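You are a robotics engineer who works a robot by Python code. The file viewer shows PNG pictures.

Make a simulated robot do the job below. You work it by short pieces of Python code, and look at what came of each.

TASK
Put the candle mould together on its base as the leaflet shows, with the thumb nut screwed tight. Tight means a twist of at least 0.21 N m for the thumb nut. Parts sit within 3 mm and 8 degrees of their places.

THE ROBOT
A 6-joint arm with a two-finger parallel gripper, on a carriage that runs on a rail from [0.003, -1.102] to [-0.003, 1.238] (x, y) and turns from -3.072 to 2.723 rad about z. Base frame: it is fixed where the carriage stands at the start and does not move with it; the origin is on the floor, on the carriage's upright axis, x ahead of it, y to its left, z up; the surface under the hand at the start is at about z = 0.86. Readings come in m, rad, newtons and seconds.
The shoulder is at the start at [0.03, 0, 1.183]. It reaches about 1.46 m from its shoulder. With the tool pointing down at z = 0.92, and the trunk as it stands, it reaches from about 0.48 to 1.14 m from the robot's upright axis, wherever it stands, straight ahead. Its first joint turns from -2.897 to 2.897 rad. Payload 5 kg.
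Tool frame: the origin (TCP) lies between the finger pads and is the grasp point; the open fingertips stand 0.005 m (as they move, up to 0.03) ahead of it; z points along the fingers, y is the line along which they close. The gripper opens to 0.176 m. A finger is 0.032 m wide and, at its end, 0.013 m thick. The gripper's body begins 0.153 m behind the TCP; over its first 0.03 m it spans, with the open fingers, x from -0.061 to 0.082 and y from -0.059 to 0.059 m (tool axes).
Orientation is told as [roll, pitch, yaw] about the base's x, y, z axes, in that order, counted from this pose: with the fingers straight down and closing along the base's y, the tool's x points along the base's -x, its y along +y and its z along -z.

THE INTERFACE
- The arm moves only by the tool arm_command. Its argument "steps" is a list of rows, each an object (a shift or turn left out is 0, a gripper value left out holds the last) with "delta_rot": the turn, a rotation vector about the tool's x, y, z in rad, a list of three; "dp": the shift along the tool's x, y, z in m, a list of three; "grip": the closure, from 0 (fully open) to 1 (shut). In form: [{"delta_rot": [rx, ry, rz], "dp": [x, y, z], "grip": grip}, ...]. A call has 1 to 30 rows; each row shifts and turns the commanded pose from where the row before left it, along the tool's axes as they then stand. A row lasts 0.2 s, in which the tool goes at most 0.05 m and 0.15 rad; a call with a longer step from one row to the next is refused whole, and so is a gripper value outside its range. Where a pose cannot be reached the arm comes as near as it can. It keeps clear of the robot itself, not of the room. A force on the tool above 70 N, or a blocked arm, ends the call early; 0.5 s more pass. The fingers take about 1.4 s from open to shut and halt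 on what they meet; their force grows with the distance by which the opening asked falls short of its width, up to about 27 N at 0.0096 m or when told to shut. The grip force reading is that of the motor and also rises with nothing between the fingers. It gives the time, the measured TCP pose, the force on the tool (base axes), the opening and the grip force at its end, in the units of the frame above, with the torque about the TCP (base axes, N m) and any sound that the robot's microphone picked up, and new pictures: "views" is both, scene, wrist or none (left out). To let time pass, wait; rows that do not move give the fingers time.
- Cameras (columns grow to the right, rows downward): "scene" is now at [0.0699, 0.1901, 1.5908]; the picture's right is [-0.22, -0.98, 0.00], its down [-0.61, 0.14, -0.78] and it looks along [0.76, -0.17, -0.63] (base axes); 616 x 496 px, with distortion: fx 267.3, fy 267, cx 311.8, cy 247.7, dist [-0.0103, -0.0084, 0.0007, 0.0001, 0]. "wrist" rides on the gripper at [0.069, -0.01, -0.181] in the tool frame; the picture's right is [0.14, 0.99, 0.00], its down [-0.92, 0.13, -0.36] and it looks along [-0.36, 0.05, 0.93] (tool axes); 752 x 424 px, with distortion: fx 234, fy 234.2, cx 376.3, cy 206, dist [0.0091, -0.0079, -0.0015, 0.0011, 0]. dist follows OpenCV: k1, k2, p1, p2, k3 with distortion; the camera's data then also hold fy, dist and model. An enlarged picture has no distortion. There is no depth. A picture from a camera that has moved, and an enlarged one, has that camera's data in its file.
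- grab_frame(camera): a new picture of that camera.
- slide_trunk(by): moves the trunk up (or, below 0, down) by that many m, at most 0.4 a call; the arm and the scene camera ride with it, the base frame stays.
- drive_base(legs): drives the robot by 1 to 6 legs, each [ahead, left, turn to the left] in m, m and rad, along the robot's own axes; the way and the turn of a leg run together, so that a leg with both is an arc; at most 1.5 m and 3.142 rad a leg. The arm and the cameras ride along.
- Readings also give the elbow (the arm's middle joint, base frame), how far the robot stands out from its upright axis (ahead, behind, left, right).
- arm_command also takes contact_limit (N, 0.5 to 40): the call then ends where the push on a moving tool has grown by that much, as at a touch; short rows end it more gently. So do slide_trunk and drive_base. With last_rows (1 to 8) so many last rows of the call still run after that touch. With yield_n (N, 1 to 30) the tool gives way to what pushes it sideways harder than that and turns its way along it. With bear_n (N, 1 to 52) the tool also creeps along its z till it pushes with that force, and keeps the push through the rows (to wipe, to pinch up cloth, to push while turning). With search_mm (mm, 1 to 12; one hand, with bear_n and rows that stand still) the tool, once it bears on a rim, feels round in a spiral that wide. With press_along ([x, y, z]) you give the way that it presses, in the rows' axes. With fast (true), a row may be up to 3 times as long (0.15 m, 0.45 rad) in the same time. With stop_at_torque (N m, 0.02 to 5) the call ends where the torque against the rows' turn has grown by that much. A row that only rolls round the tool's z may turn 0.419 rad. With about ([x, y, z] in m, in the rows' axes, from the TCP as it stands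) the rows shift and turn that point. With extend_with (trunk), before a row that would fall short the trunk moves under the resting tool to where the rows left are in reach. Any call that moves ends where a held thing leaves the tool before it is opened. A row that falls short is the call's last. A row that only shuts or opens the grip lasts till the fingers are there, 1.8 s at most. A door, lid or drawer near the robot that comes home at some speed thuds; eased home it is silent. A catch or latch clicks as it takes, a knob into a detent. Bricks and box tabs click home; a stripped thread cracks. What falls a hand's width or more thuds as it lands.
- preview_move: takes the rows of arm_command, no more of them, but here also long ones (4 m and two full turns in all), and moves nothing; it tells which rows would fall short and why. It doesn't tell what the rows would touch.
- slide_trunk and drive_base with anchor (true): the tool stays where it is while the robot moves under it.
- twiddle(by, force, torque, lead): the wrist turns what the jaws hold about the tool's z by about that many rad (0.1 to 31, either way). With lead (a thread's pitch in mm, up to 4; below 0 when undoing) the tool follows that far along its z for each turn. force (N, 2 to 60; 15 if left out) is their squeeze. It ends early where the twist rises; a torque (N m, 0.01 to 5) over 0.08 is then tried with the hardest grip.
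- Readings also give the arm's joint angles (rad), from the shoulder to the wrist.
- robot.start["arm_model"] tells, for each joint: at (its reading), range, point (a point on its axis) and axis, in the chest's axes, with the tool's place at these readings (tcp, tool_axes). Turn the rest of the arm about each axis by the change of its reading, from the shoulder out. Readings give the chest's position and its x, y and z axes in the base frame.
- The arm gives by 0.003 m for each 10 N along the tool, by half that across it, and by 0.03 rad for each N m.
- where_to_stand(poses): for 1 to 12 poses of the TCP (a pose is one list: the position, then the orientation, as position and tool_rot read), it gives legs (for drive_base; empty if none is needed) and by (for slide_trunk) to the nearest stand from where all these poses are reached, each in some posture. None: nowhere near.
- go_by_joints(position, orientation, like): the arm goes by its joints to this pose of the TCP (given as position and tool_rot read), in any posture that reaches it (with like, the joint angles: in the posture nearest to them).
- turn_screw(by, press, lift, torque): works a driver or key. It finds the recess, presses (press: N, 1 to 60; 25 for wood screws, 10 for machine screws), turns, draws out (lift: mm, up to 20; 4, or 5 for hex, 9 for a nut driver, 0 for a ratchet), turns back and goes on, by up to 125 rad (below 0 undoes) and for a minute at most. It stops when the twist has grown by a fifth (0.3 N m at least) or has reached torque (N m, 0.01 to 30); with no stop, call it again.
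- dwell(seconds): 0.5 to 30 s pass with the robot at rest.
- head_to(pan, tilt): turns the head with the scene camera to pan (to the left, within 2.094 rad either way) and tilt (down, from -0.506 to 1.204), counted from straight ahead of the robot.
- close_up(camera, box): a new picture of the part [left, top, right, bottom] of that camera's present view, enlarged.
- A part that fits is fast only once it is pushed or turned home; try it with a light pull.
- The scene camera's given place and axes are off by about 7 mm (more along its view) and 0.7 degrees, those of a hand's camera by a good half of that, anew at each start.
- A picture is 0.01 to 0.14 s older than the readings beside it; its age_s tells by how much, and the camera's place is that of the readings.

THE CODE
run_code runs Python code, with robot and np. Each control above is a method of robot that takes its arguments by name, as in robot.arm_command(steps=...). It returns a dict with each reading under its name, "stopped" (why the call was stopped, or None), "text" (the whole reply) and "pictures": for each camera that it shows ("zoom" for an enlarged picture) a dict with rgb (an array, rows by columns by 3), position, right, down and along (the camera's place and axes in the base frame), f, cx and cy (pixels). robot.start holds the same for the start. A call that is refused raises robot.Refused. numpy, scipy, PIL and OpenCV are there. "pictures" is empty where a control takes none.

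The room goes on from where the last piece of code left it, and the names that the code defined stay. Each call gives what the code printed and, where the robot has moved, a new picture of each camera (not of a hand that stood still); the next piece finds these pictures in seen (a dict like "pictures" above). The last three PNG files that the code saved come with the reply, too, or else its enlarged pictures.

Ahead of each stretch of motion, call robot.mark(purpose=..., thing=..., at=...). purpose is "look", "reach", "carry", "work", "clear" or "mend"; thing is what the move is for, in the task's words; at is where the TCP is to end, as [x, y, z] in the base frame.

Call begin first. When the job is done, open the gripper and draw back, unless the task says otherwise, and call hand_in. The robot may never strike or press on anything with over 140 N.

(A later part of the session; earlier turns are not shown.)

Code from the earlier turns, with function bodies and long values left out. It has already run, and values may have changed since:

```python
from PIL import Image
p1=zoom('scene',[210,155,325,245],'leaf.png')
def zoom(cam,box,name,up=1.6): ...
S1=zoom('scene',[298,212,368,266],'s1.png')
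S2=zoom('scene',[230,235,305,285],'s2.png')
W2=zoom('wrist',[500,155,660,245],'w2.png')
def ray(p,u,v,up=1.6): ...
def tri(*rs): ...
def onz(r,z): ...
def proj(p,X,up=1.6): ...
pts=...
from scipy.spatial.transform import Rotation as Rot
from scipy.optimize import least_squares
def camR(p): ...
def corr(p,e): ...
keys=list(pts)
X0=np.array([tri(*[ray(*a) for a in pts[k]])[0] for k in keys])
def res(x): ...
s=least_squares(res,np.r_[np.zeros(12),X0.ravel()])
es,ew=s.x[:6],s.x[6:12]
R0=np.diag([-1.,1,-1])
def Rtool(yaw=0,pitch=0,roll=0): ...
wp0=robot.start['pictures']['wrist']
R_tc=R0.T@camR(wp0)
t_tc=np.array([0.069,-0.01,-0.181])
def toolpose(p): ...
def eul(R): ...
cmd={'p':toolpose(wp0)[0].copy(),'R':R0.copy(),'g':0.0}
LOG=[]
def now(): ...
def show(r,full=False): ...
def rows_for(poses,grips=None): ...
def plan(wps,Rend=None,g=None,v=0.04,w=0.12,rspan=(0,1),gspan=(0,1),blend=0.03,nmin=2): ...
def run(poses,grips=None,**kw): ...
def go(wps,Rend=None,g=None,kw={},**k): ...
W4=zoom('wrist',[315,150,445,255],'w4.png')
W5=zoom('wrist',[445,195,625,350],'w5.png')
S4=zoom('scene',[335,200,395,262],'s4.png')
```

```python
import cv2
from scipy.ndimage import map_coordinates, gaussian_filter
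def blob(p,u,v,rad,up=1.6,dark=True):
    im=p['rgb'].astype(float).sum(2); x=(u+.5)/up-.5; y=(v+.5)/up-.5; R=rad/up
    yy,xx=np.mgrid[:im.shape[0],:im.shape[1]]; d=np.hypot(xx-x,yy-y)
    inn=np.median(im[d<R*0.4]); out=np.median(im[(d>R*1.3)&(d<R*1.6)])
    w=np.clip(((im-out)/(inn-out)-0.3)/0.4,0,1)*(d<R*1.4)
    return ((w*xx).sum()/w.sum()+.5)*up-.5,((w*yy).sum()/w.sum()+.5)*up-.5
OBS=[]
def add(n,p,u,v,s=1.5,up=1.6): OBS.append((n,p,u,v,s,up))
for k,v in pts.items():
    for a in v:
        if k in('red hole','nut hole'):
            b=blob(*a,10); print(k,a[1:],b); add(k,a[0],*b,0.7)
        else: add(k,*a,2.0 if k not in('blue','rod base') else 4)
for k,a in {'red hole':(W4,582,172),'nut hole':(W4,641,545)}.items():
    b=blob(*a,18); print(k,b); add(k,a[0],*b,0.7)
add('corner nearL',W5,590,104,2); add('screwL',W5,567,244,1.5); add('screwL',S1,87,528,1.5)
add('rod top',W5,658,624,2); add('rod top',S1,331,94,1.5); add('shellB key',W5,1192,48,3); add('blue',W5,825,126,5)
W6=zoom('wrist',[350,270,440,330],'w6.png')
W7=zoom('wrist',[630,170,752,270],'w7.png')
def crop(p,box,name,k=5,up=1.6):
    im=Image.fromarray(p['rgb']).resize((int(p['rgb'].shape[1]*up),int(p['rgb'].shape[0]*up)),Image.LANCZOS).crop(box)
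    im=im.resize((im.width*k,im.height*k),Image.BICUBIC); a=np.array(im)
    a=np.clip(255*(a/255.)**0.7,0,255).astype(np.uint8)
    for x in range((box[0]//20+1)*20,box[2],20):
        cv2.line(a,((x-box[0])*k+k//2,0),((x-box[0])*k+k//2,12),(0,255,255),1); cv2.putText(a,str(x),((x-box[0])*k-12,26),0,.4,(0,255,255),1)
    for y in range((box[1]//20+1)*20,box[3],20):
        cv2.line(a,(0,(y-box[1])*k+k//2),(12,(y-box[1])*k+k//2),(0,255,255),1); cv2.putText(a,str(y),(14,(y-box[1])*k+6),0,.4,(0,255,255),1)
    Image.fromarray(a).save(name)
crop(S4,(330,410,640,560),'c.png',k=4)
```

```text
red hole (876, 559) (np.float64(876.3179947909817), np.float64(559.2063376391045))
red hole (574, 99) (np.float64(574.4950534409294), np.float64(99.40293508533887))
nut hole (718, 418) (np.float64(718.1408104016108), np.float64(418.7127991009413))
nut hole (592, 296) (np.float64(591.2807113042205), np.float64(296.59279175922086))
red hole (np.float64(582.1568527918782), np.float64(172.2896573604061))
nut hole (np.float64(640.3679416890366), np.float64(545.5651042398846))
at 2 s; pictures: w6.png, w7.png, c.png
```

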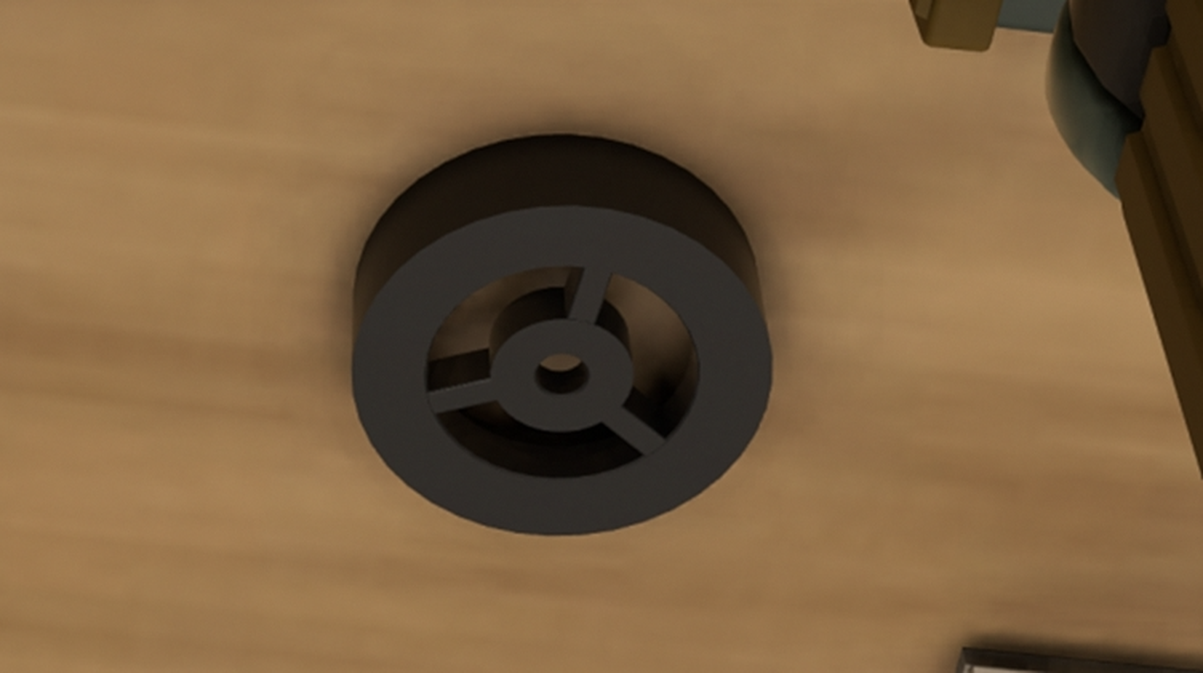

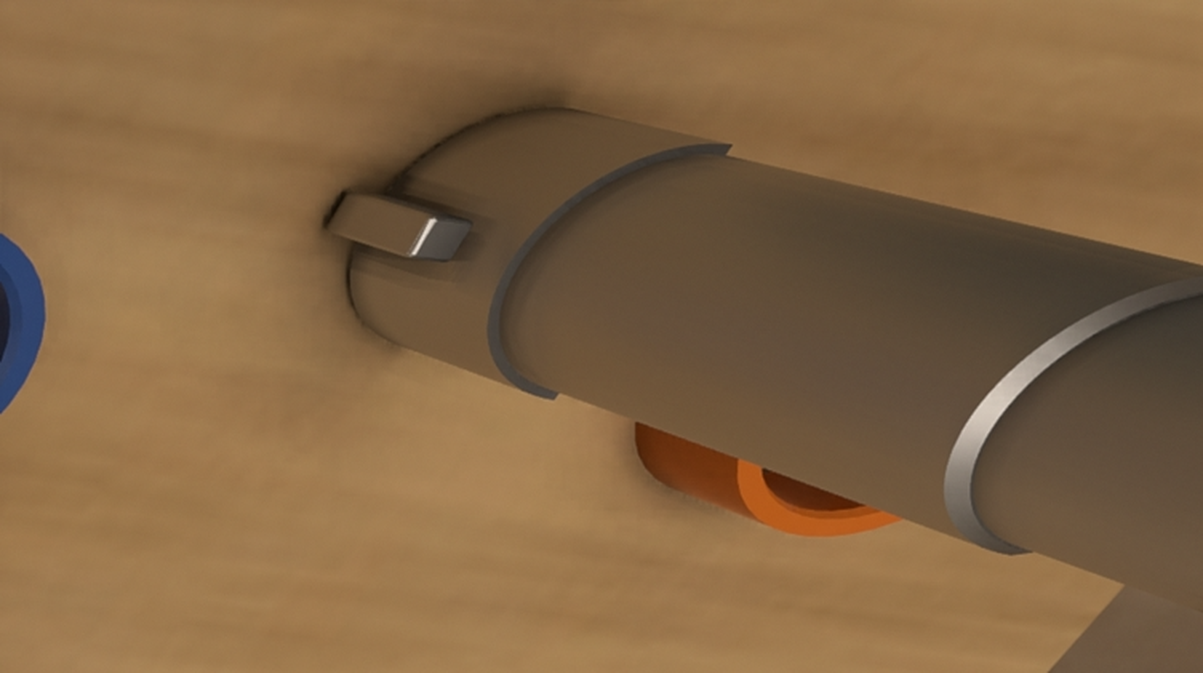

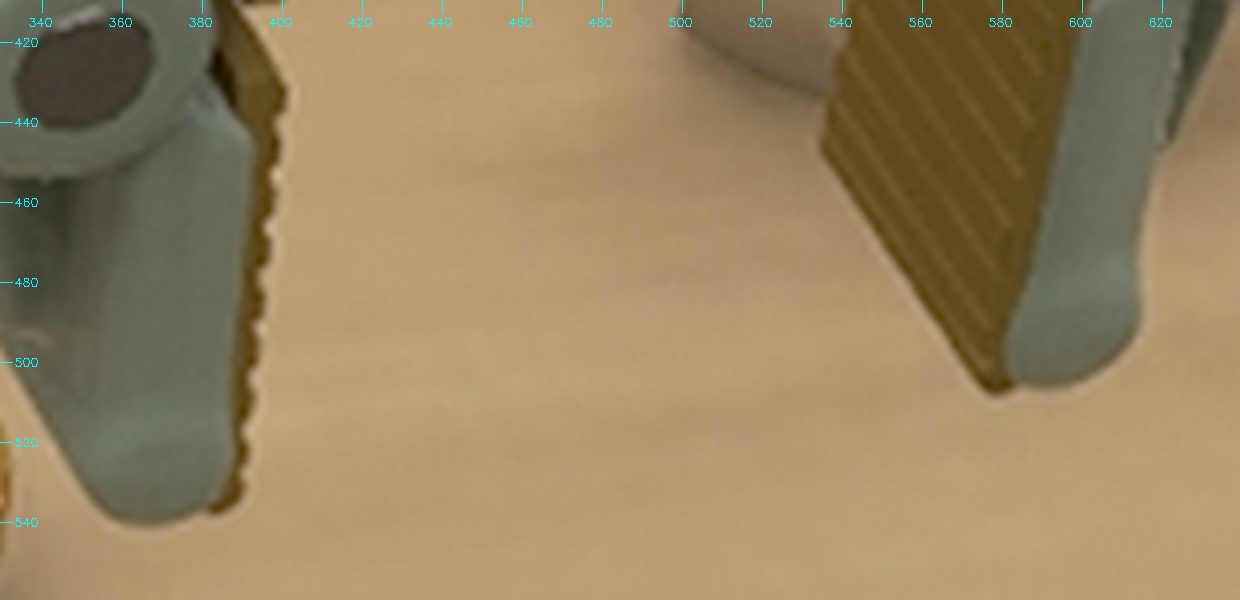

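```python
add('cap hole',W6,561,373,2); add('shellB key',W7,443,239,3)
add('sB step near',W7,731,145,3); add('sB step near',W2,727,142,2); add('sB step near',S2,452,547,2)
add('sB step far',W7,555,399,3); add('sB step far',W2,648,299,2)
T1=toolpose(W4)
FOBS=[('tip',1,-1,W4,365,143,3),('tip',-1,-1,W4,346,362,4),('tip',1,1,W4,788,204,3),('tip',-1,1,W4,749,410,3),
('tip',1,-1,S4,577,508,1.5),('tip',-1,-1,S4,534.5,447,1.5),('tip',1,1,S4,389,537,1.5),
('hub1',1,-1,W4,151,201,1.5),('hub1',1,1,W4,997,316,1.5),('hub1',1,-1,S4,652,383,1),('hub1',1,1,S4,350.5,427,1),
('hub2',1,1,W5,314,158,1.5),('hub2',1,1,S4,368,286,1),('hub2',1,-1,S4,683,242,1)]
def isS(p): return p['position'][0]<0.3
XP={}
def bundle(verbose=True):
    global es,ew,FP
    names=sorted({o[0] for o in OBS if sum(q[0]==o[0] for q in OBS)>1})
    X0=np.array([tri(*[ray(corr(o[1],es if isS(o[1]) else ew),o[2],o[3],o[5]) for o in OBS if o[0]==n])[0] for n in names])
    fn=['tip','hub1','hub2']
    def res(x,det=False):
        e1,e2=x[:6],x[6:12]; F=dict(zip(fn,x[12:21].reshape(3,3))); X=dict(zip(names,x[21:].reshape(-1,3))); r=[]; C={}
        def cp(p):
            if id(p) not in C: C[id(p)]=corr(p,e1 if isS(p) else e2)
            return C[id(p)]
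        for n,p,u,v,s,up in OBS:
            if n in X:
                d=proj(cp(p),X[n],up)[0]-[u,v]; r+=list(d/s)
                if det and np.abs(d/s).max()>1.5: print('  res',n,u,v,d)
        for n,sx,sy,p,u,v,s in FOBS:
            d=proj(cp(p),T1[0]+T1[1]@(F[n]*[sx,sy,1]))[0]-[u,v]; r+=list(d/s)
            if det and np.abs(d/s).max()>1.5: print('  res',n,u,v,d)
        r+=list(e1[:3]/0.005)+list(e1[3:]/0.008)+list(e2[:3]/0.003)+list(e2[3:]/0.005)
        g=X.get
        r+=[(g('corner nearR')[2]-g('corner nearL')[2])/.0005,(g('corner nearR')[2]-g('corner farR')[2])/.0005,(g('shellA tipL')[2]-g('shellB tip far')[2])/.0005,(g('shellA key')[2]-g('shellB key')[2])/.0005,(g('screwL')[2]-g('screwR')[2])/.0003,(g('corner nearR')[2]-0.872)/.006]
        r+=list((g('rod top')-g('rod base'))[:2]/.0005)+list((g('rod top')-(g('screwL')+g('screwR'))/2)[:2]/.0003)+[(F['tip'][0]-.016)/.001,(F['tip'][1]-.0296)/.001]
        return np.array(r)
    s=least_squares(res,np.r_[es,ew,[.016,.03,.028,.016,.04,-.01,.016,.04,-.05],X0.ravel()],loss='soft_l1',x_scale=1e-3)
    es,ew=s.x[:6],s.x[6:12]; FP=s.x[12:21].reshape(3,3); sd=np.sqrt(np.diag(np.linalg.inv(s.jac.T@s.jac)))
    XP.update(zip(names,s.x[21:].reshape(-1,3)))
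    if verbose:
        res(s.x,True); print('cost',s.cost,'\nes',es,sd[:6],'\new',ew,sd[6:12],'\nF',FP)
        for n,d in zip(names,sd[21:].reshape(-1,3)): print(n,XP[n],d*1000)
bundle()
```

```text
res tip 577 508 [-2.3147  0.4678]
cost 13.149019146191037 
es [-0.001  -0.0008 -0.0033 -0.0143  0.0111  0.0059] [0.0029 0.0032 0.003  0.0025 0.0028 0.0016] 
ew [ 0.0018  0.0016  0.0025  0.0026  0.0045 -0.0038] [0.0002 0.0012 0.0029 0.001  0.0008 0.002 ] 
F [[ 0.0161  0.0301  0.0262]
 [ 0.0176  0.0477 -0.019 ]
 [ 0.0179  0.0484 -0.0697]]
blue [0.8645 0.0777 0.8792] [1.1759 1.1952 3.4689]
cap hole [ 1.0291 -0.1476  0.8764] [1.338  0.5224 3.5332]
corner farR [ 0.9682 -0.107   0.8737] [0.8232 0.6053 3.2852]
corner nearL [0.8693 0.0106 0.8737] [0.7011 0.6303 3.2521]
corner nearR [ 0.8694 -0.1083  0.8737] [0.8155 0.6338 3.2557]
nut hole [ 0.9153 -0.1738  0.8807] [0.513  0.2442 3.2595]
red hole [ 0.8407 -0.1965  0.8815] [0.3935 0.171  3.1838]
rod base [ 0.9187 -0.0485  0.8753] [0.7733 0.6251 3.5067]
rod top [ 0.9187 -0.0485  1.015 ] [0.655  0.4874 3.1545]
sB step far [0.8515 0.1974 0.8897] [1.0374 2.3605 3.5677]
sB step near [0.8008 0.2002 0.8877] [0.9213 1.0404 3.2251]
screwL [0.9181 0.0237 0.8715] [0.8155 0.6499 3.2709]
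screwR [ 0.919  -0.1205  0.8715] [0.7072 0.4914 3.276 ]
shellA key [ 0.9521 -0.3081  0.8795] [1.0212 0.6767 3.2779]
shellA tipL [ 0.9767 -0.2816  0.983 ] [0.97   0.6211 3.2406]
shellA tipR [ 0.9864 -0.3219  0.9827] [1.2367 0.704  3.4498]
shellB key [0.8261 0.1706 0.8796] [0.8847 0.953  3.2441]
shellB tip far [0.847  0.2001 0.9831] [1.0864 0.9734 3.2189]
shellB tip near [0.8057 0.2001 0.9832] [1.0505 1.0178 3.213 ]
at 2 s; pictures: none, as the robot has not moved
```

```python
def C(p): return corr(p,es if isS(p) else ew)
def circ(c,r,a): return np.c_[c[0]+r*np.cos(a),c[1]+r*np.sin(a),np.full(len(a),c[2])]
def overlay(p,curves,name,up=1.6,box=None,k=1,gamma=0.7):
    q=C(p); U=up*k
    im=np.array(Image.fromarray(p['rgb']).resize((int(round(p['rgb'].shape[1]*U)),int(round(p['rgb'].shape[0]*U))),Image.BICUBIC))
    im=np.clip(255*(im/255.)**gamma,0,255).astype(np.uint8)
    for X in curves:
        uv=proj(q,X,U)
        for u,v in uv:
            if abs(u)<1e4 and abs(v)<1e4: cv2.circle(im,(int(round(u*8)),int(round(v*8))),8,(0,255,0),-1,cv2.LINE_AA,3)
    if box: im=im[box[1]*k:box[3]*k,box[0]*k:box[2]*k]
    Image.fromarray(im).save(name)
AA=np.linspace(0,2*np.pi,48,endpoint=False)
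def zat(p,u,v,c,r=0,up=1.6):
    # height at which the ray meets the upright cylinder (near side for r>0, far side for r<0)
    o,d=ray(C(p),u,v,up); oc=o[:2]-np.array(c[:2]); a=d[:2]@d[:2]; b=oc@d[:2]; cc=oc@oc-r*r; D=max(b*b-a*cc,0)
    t=(-b-np.sign(r)*np.sqrt(D))/a; return o+t*d
def rad(p,u,v,c,up=1.6):
    o,d=ray(C(p),u,v,up); n=np.array([-d[1],d[0]]);n/=np.linalg.norm(n); return abs((np.array(c[:2])-o[:2])@n)
c=XP['red hole']; rr=(rad(W4,483,160,c)+rad(W4,682,160,c))/2; print('red r',rr,rad(S1,807.5,590,c),rad(S1,937.5,585,c),'hole',rad(W4,564,172,c))
print('red',zat(S1,872,616,c,rr),zat(S1,870,644,c,rr))
c=XP['nut hole']; rn=(rad(W4,566,545,c)+rad(W4,716,545,c))/2; print('nut r',rn,zat(S1,716,451,c,rn),zat(S1,715,480,c,rn))
c=XP['cap hole']; rc=(rad(W6,352,370,c)+rad(W6,773,370,c))/2; print('cap r',rc,zat(S1,526,281,c,rc),zat(S1,525,314,c,rc),'hole',rad(W6,535,373,c))
c=XP['blue']; rb=(rad(S2,740,370,c)+rad(S2,936,365,c))/2; print('blue r',rb,zat(S2,838,424,c,rb),zat(S2,838,461,c,rb), 'inner',rad(S2,760,360,c))
c=XP['rod top']; print('rod r',rad(S1,315,300,c),rad(S1,336,300,c),'thread start',zat(S1,330,147,c,.003))
ro=(rad(S1,201,460,c)+rad(S1,441,470,c))/2; print('collar',ro,zat(S1,320,530,c,ro),zat(S1,320,560,c,ro))
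print('plate foot',zat(S1,555,585,XP['corner nearR']),zat(S1,167,646,XP['corner nearL']))
for uv in [(202,457),(231,456),(212,484),(235,478),(426,425),(399,430),(440,451),(409,451)]:
    X=onz(ray(C(S1),*uv),0.8857)-c; print(uv,X[:2],np.hypot(*X[:2]))
```

```text
red r 0.018067356450271313 0.018431809808357586 0.018628099537952116 hole 0.0032839503447230785
red [ 0.824  -0.1896  0.8749] [ 0.8238 -0.1902  0.8641]
nut r 0.014985397388277769 [ 0.9014 -0.1684  0.8799] [ 0.9011 -0.169   0.8686]
cap r 0.027731929875563548 [ 1.0027 -0.1393  0.8766] [ 1.0025 -0.1398  0.8634] hole 0.0034533418609350598
blue r 0.02993372219791002 [0.8351 0.083  0.88  ] [0.8352 0.0836 0.8648] inner 0.0238125861170844
rod r 0.0030338615306501567 0.0030720843172613093 thread start [ 0.9159 -0.0476  0.9997]
collar 0.03616365153695719 [ 0.8838 -0.0391  0.8872] [ 0.8837 -0.0394  0.8756]
plate foot [ 0.8695 -0.1082  0.8645] [0.8692 0.0103 0.8642]
(202, 457) [0.0079 0.0348] 0.03570739737721564
(231, 456) [0.0064 0.0262] 0.026977044605677788
(212, 484) [-0.0053  0.0349] 0.035258589461729155
(235, 478) [-0.004   0.0275] 0.027803172016818166
(426, 425) [ 0.0077 -0.0352] 0.035992993880780935
(399, 430) [ 0.0072 -0.0265] 0.02745457921492111
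(440, 451) [-0.0054 -0.0358] 0.03619798263288614
(409, 451) [-0.0033 -0.0267] 0.026883375623996144
at 2 s; pictures: none, as the robot has not moved
```

```python
def gw(w): return float(np.clip(1-w/0.175,0,1))
def grip(g):
    r=robot.arm_command(steps=[{'grip':float(g)}]); cmd['g']=g; show(r); return r
robot.mark(purpose='reach',thing='red disc',at=[0.8412,-0.1967,0.8945])
r=go([[0.8412,-0.1967,0.8945]],g=gw(0.05),v=0.025)
W8=zoom('wrist',[315,150,445,255],'w8.png')
S8=zoom('scene',[335,215,395,262],'s8.png')
```

```text
t 3.7 stopped None | read [0.8427, -0.1965, 0.8936] [-0.004, -0.001, 0.001] | cam [ 0.842  -0.1948  0.8934] [-0.0034 -0.0012  0.0012] | cmd [ 0.8412 -0.1967  0.8945] [0. 0. 0.]
   F [-0.5, -0.5, 0.5] T [0.0, -0.01, -0.01] w 0.0501 gf 0.0
   > joints allow a turn about the tool's z of: [3.142, -2.793]
at 4 s; pictures: scene, wrist, w8.png, s8.png
```

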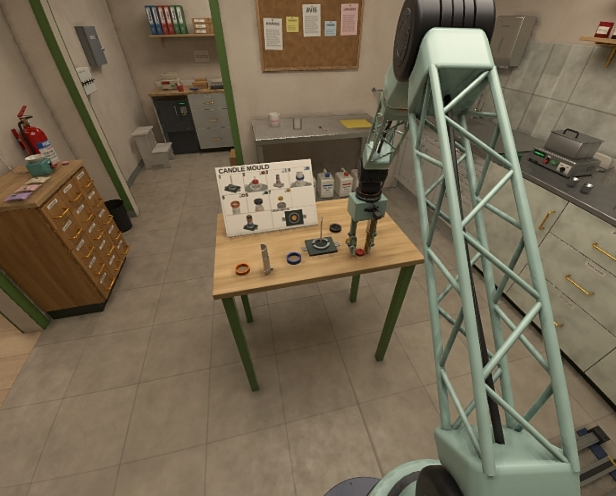

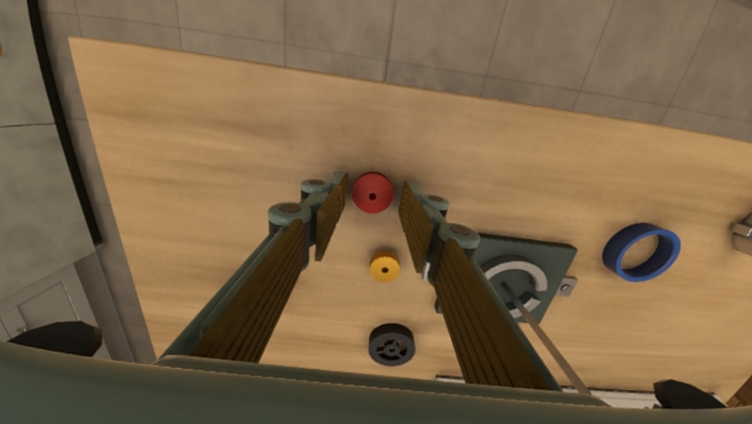

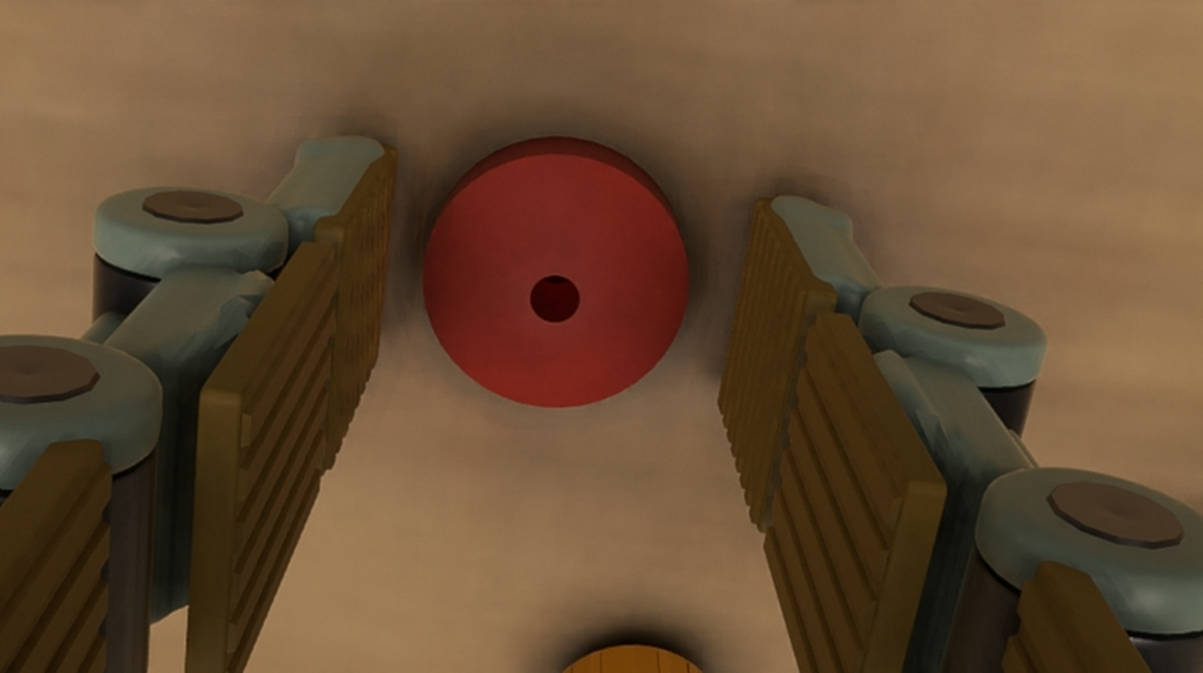

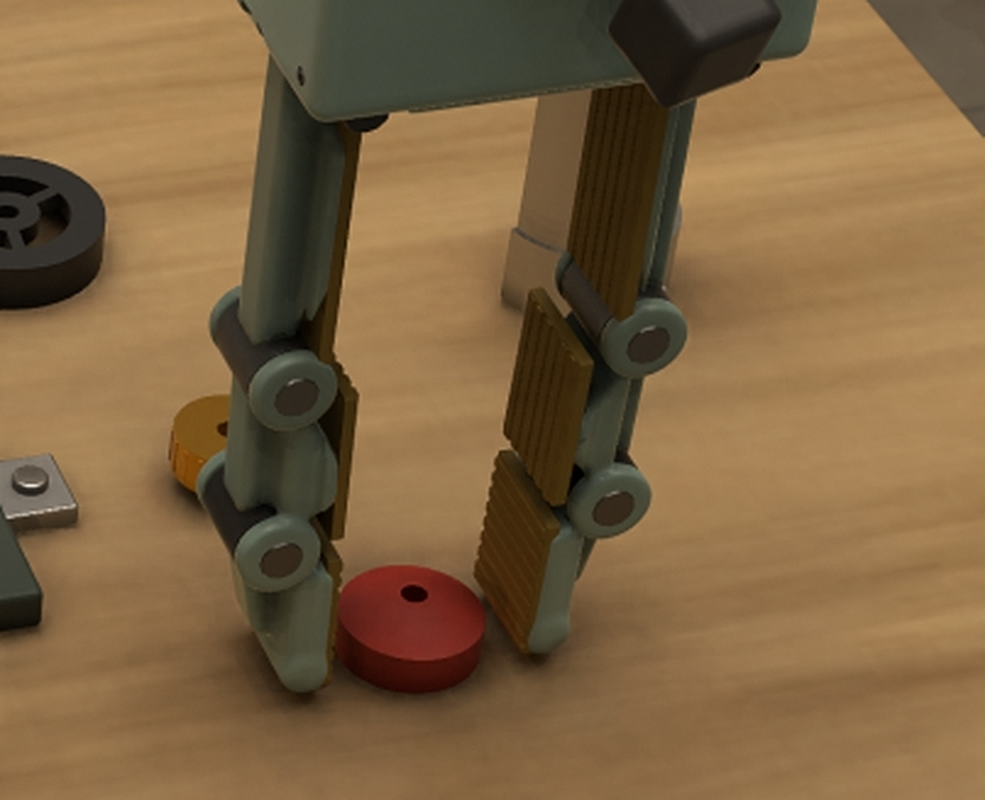

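```python
b=blob(W8,555,299,24); print(b,proj(C(W8),XP['red hole']))
add('red hole',W8,*b,0.9)
W9=zoom('wrist',[470,225,600,335],'w9.png')
W10=zoom('wrist',[345,245,440,370],'w10.png')
print(proj(C(W9),XP['screwL']),proj(C(W9),XP['corner nearL']),proj(C(W10),XP['nut hole']),proj(C(W10),XP['cap hole']))
robot.mark(purpose='reach',thing='red disc',at=[0.8412,-0.1967,0.8945])
r=grip(gw(0.027))
W11=zoom('wrist',[315,150,445,255],'w11.png')
```

```text
(np.float64(554.5213904929968), np.float64(298.6737561485912)) [[550.6797 304.3068]]
[[793.0755 398.8065]] [[858.109  157.6705]] [[558.0199 141.8288]] [[594.2259 570.7742]]
t 4.5 stopped None | read [0.8428, -0.1966, 0.8933] [-0.004, -0.001, 0.001] | cam [ 0.8421 -0.1949  0.8931] [-0.0035 -0.0015  0.0013] | cmd [ 0.8412 -0.1967  0.8945] [0. 0. 0.]
   F [-0.5, 0.1, -0.1] T [0.0, 0.0, -0.01] w 0.0359 gf 21.8
   > mean force: [-0.17, 0.14, 0.32]
   > joints allow a turn about the tool's z of: [3.142, -2.793]
at 5 s; pictures: scene, wrist, w9.png, w10.png, w11.png
```

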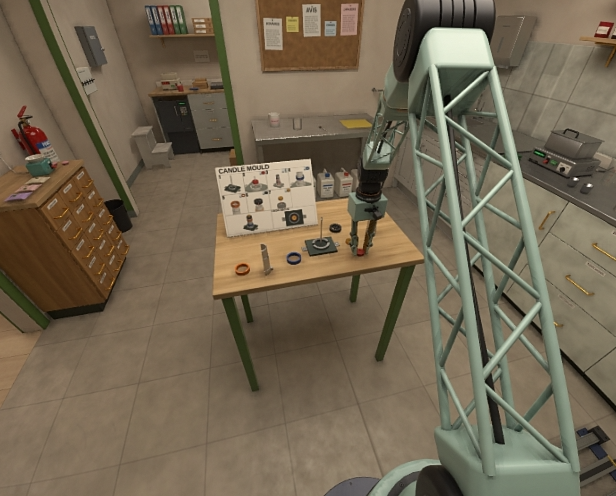

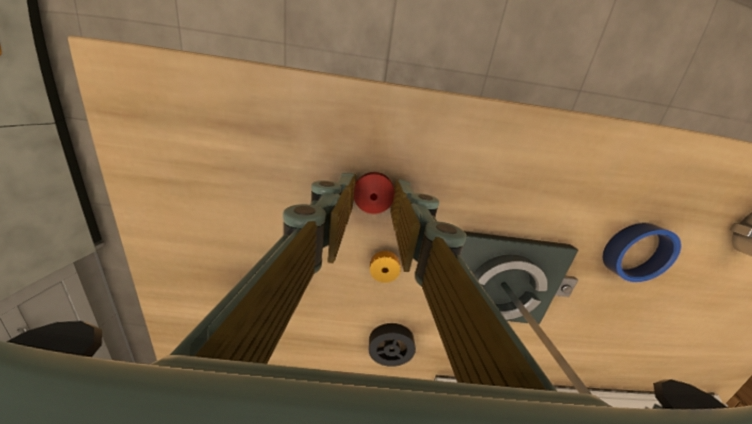

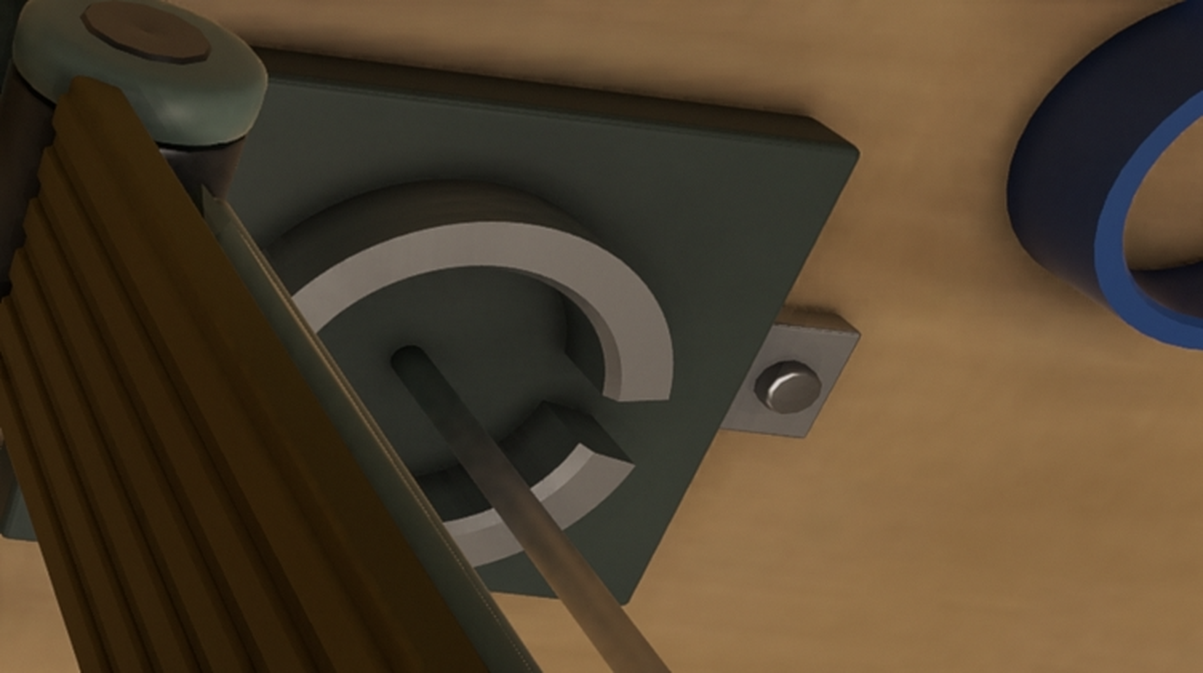

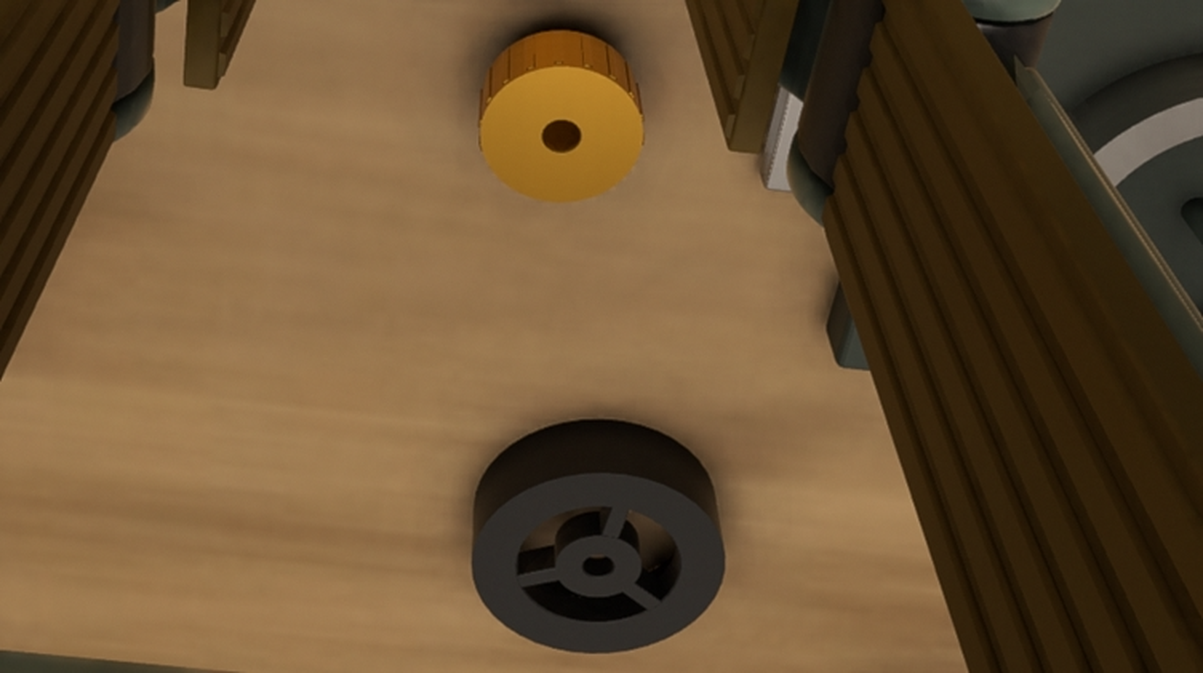

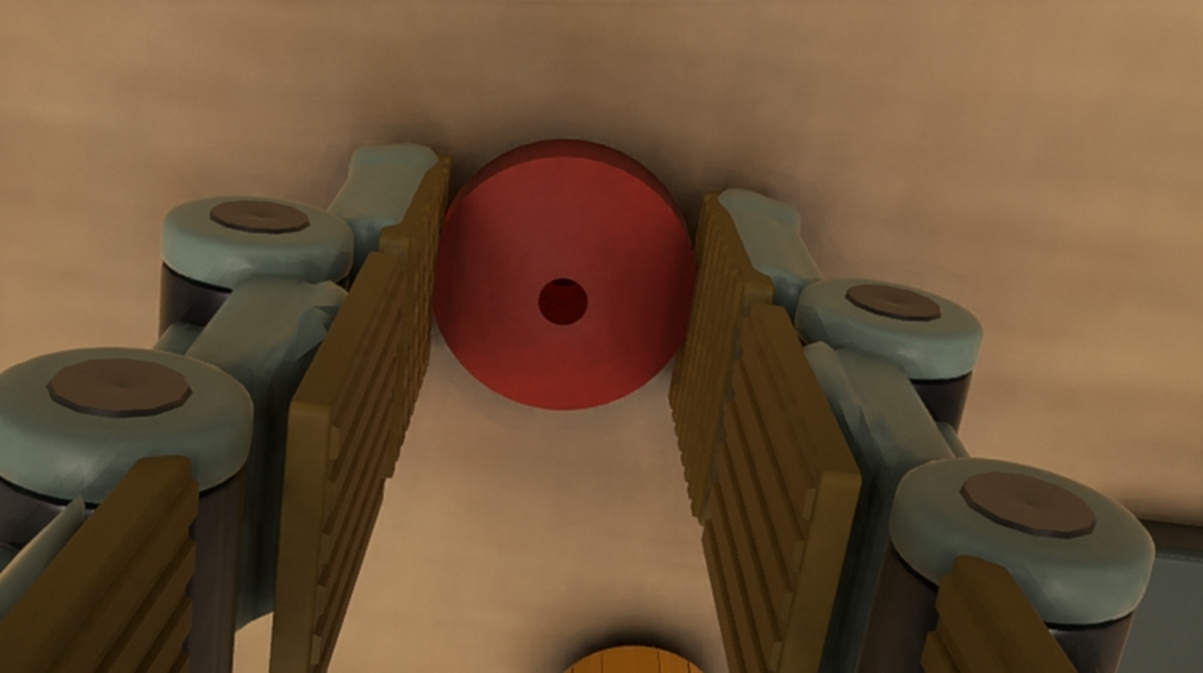

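```python
def toolray(p,u,v,up=1.6):
    P,R=toolpose(p); o,d=ray(C(p),u,v,up); return R.T@(o-P),R.T@d
bh=blob(W11,563,301,24); held=onz(toolray(W11,*bh),0.0116); print(bh,held)
tgt=np.array([0.9187,-0.0485,1.051])-np.r_[(R0@held)[:2],0]
print(tgt)
robot.mark(purpose='carry',thing='red disc',at=[float(tgt[0]),float(tgt[1]),0.917])
r=go([[0.842,-0.196,1.0],[tgt[0]-0.025,tgt[1]-0.05,1.07],[tgt[0],tgt[1],1.07],tgt],blend=0.05)
W12=zoom('wrist',[310,130,440,250],'w12.png')
S12=zoom('scene',[295,195,350,260],'s12.png')
```

```text
(np.float64(562.6386957190372), np.float64(301.4621374358851)) [ 0.002  -0.0001  0.0116]
[ 0.9207 -0.0484  1.051 ]
t 6.9 stopped None | read [0.9209, -0.0502, 1.0524] [-0.004, 0.001, 0.001] | cam [ 0.9208 -0.0505  1.0517] [-0.0052  0.0004  0.0007] | cmd [ 0.9207 -0.0484  1.051 ] [0. 0. 0.]
   F [-0.1, 0.4, -0.9] T [0.0, -0.01, -0.03] w 0.0359 gf 21.9
   > joints allow a turn about the tool's z of: [2.967, -2.967]
at 7 s; pictures: scene, wrist, w12.png, s12.png
```

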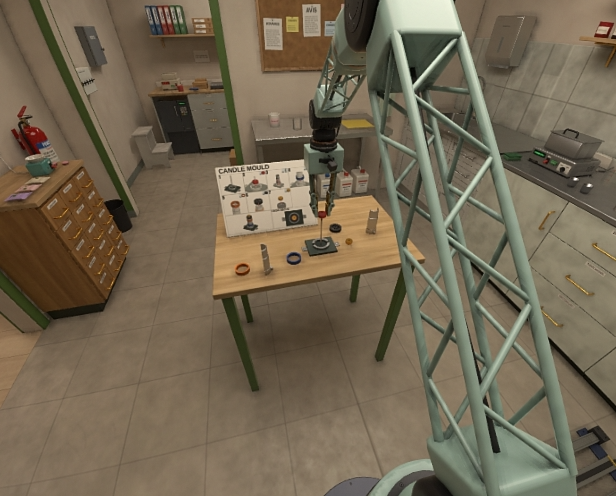

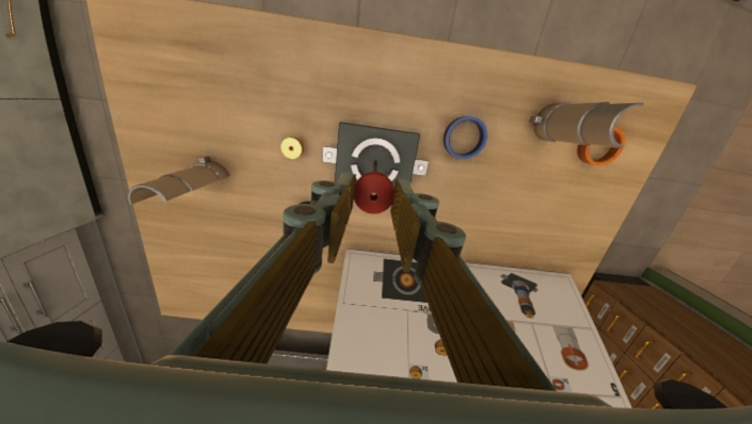

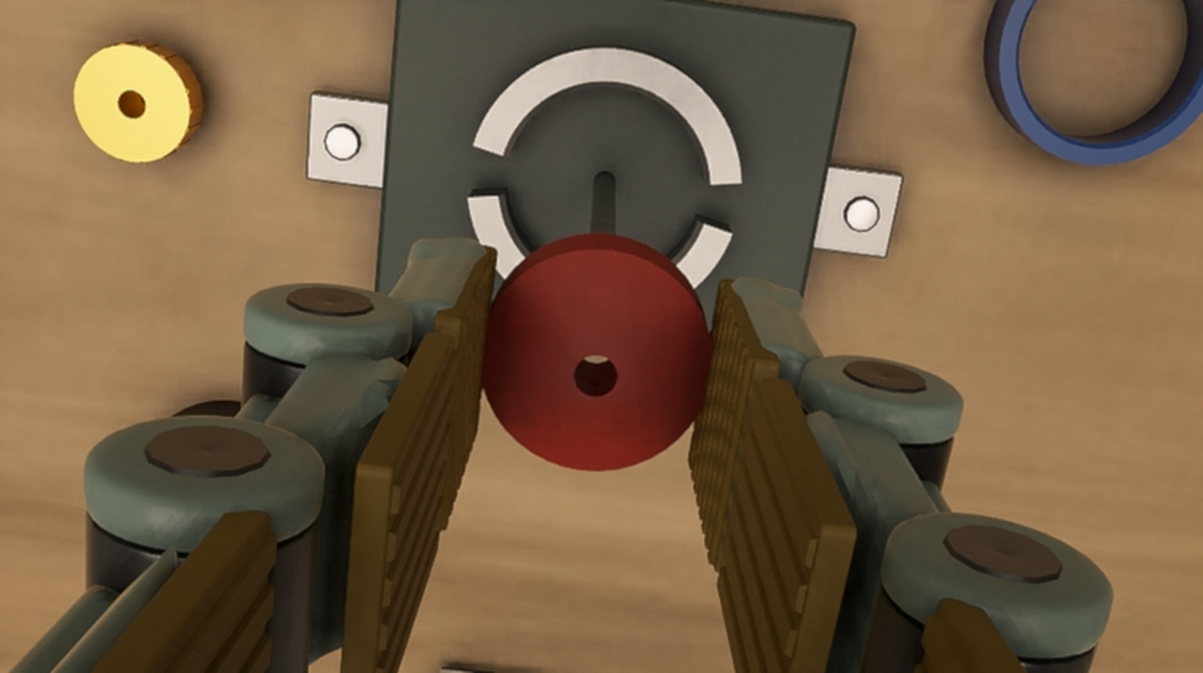

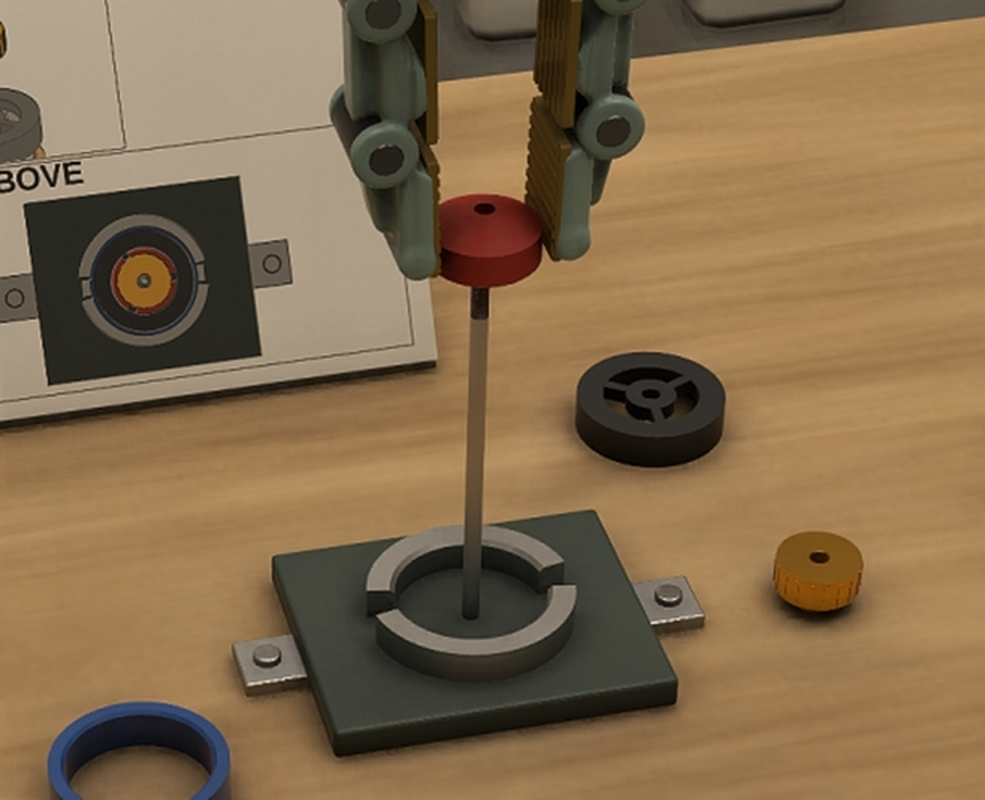

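```python
W13=zoom('wrist',[120,135,245,215],'w13.png')
W14=zoom('wrist',[520,90,655,175],'w14.png')
W15=zoom('wrist',[395,105,505,185],'w15.png')
```

```text
at 7 s; pictures: w13.png, w14.png, w15.png
```

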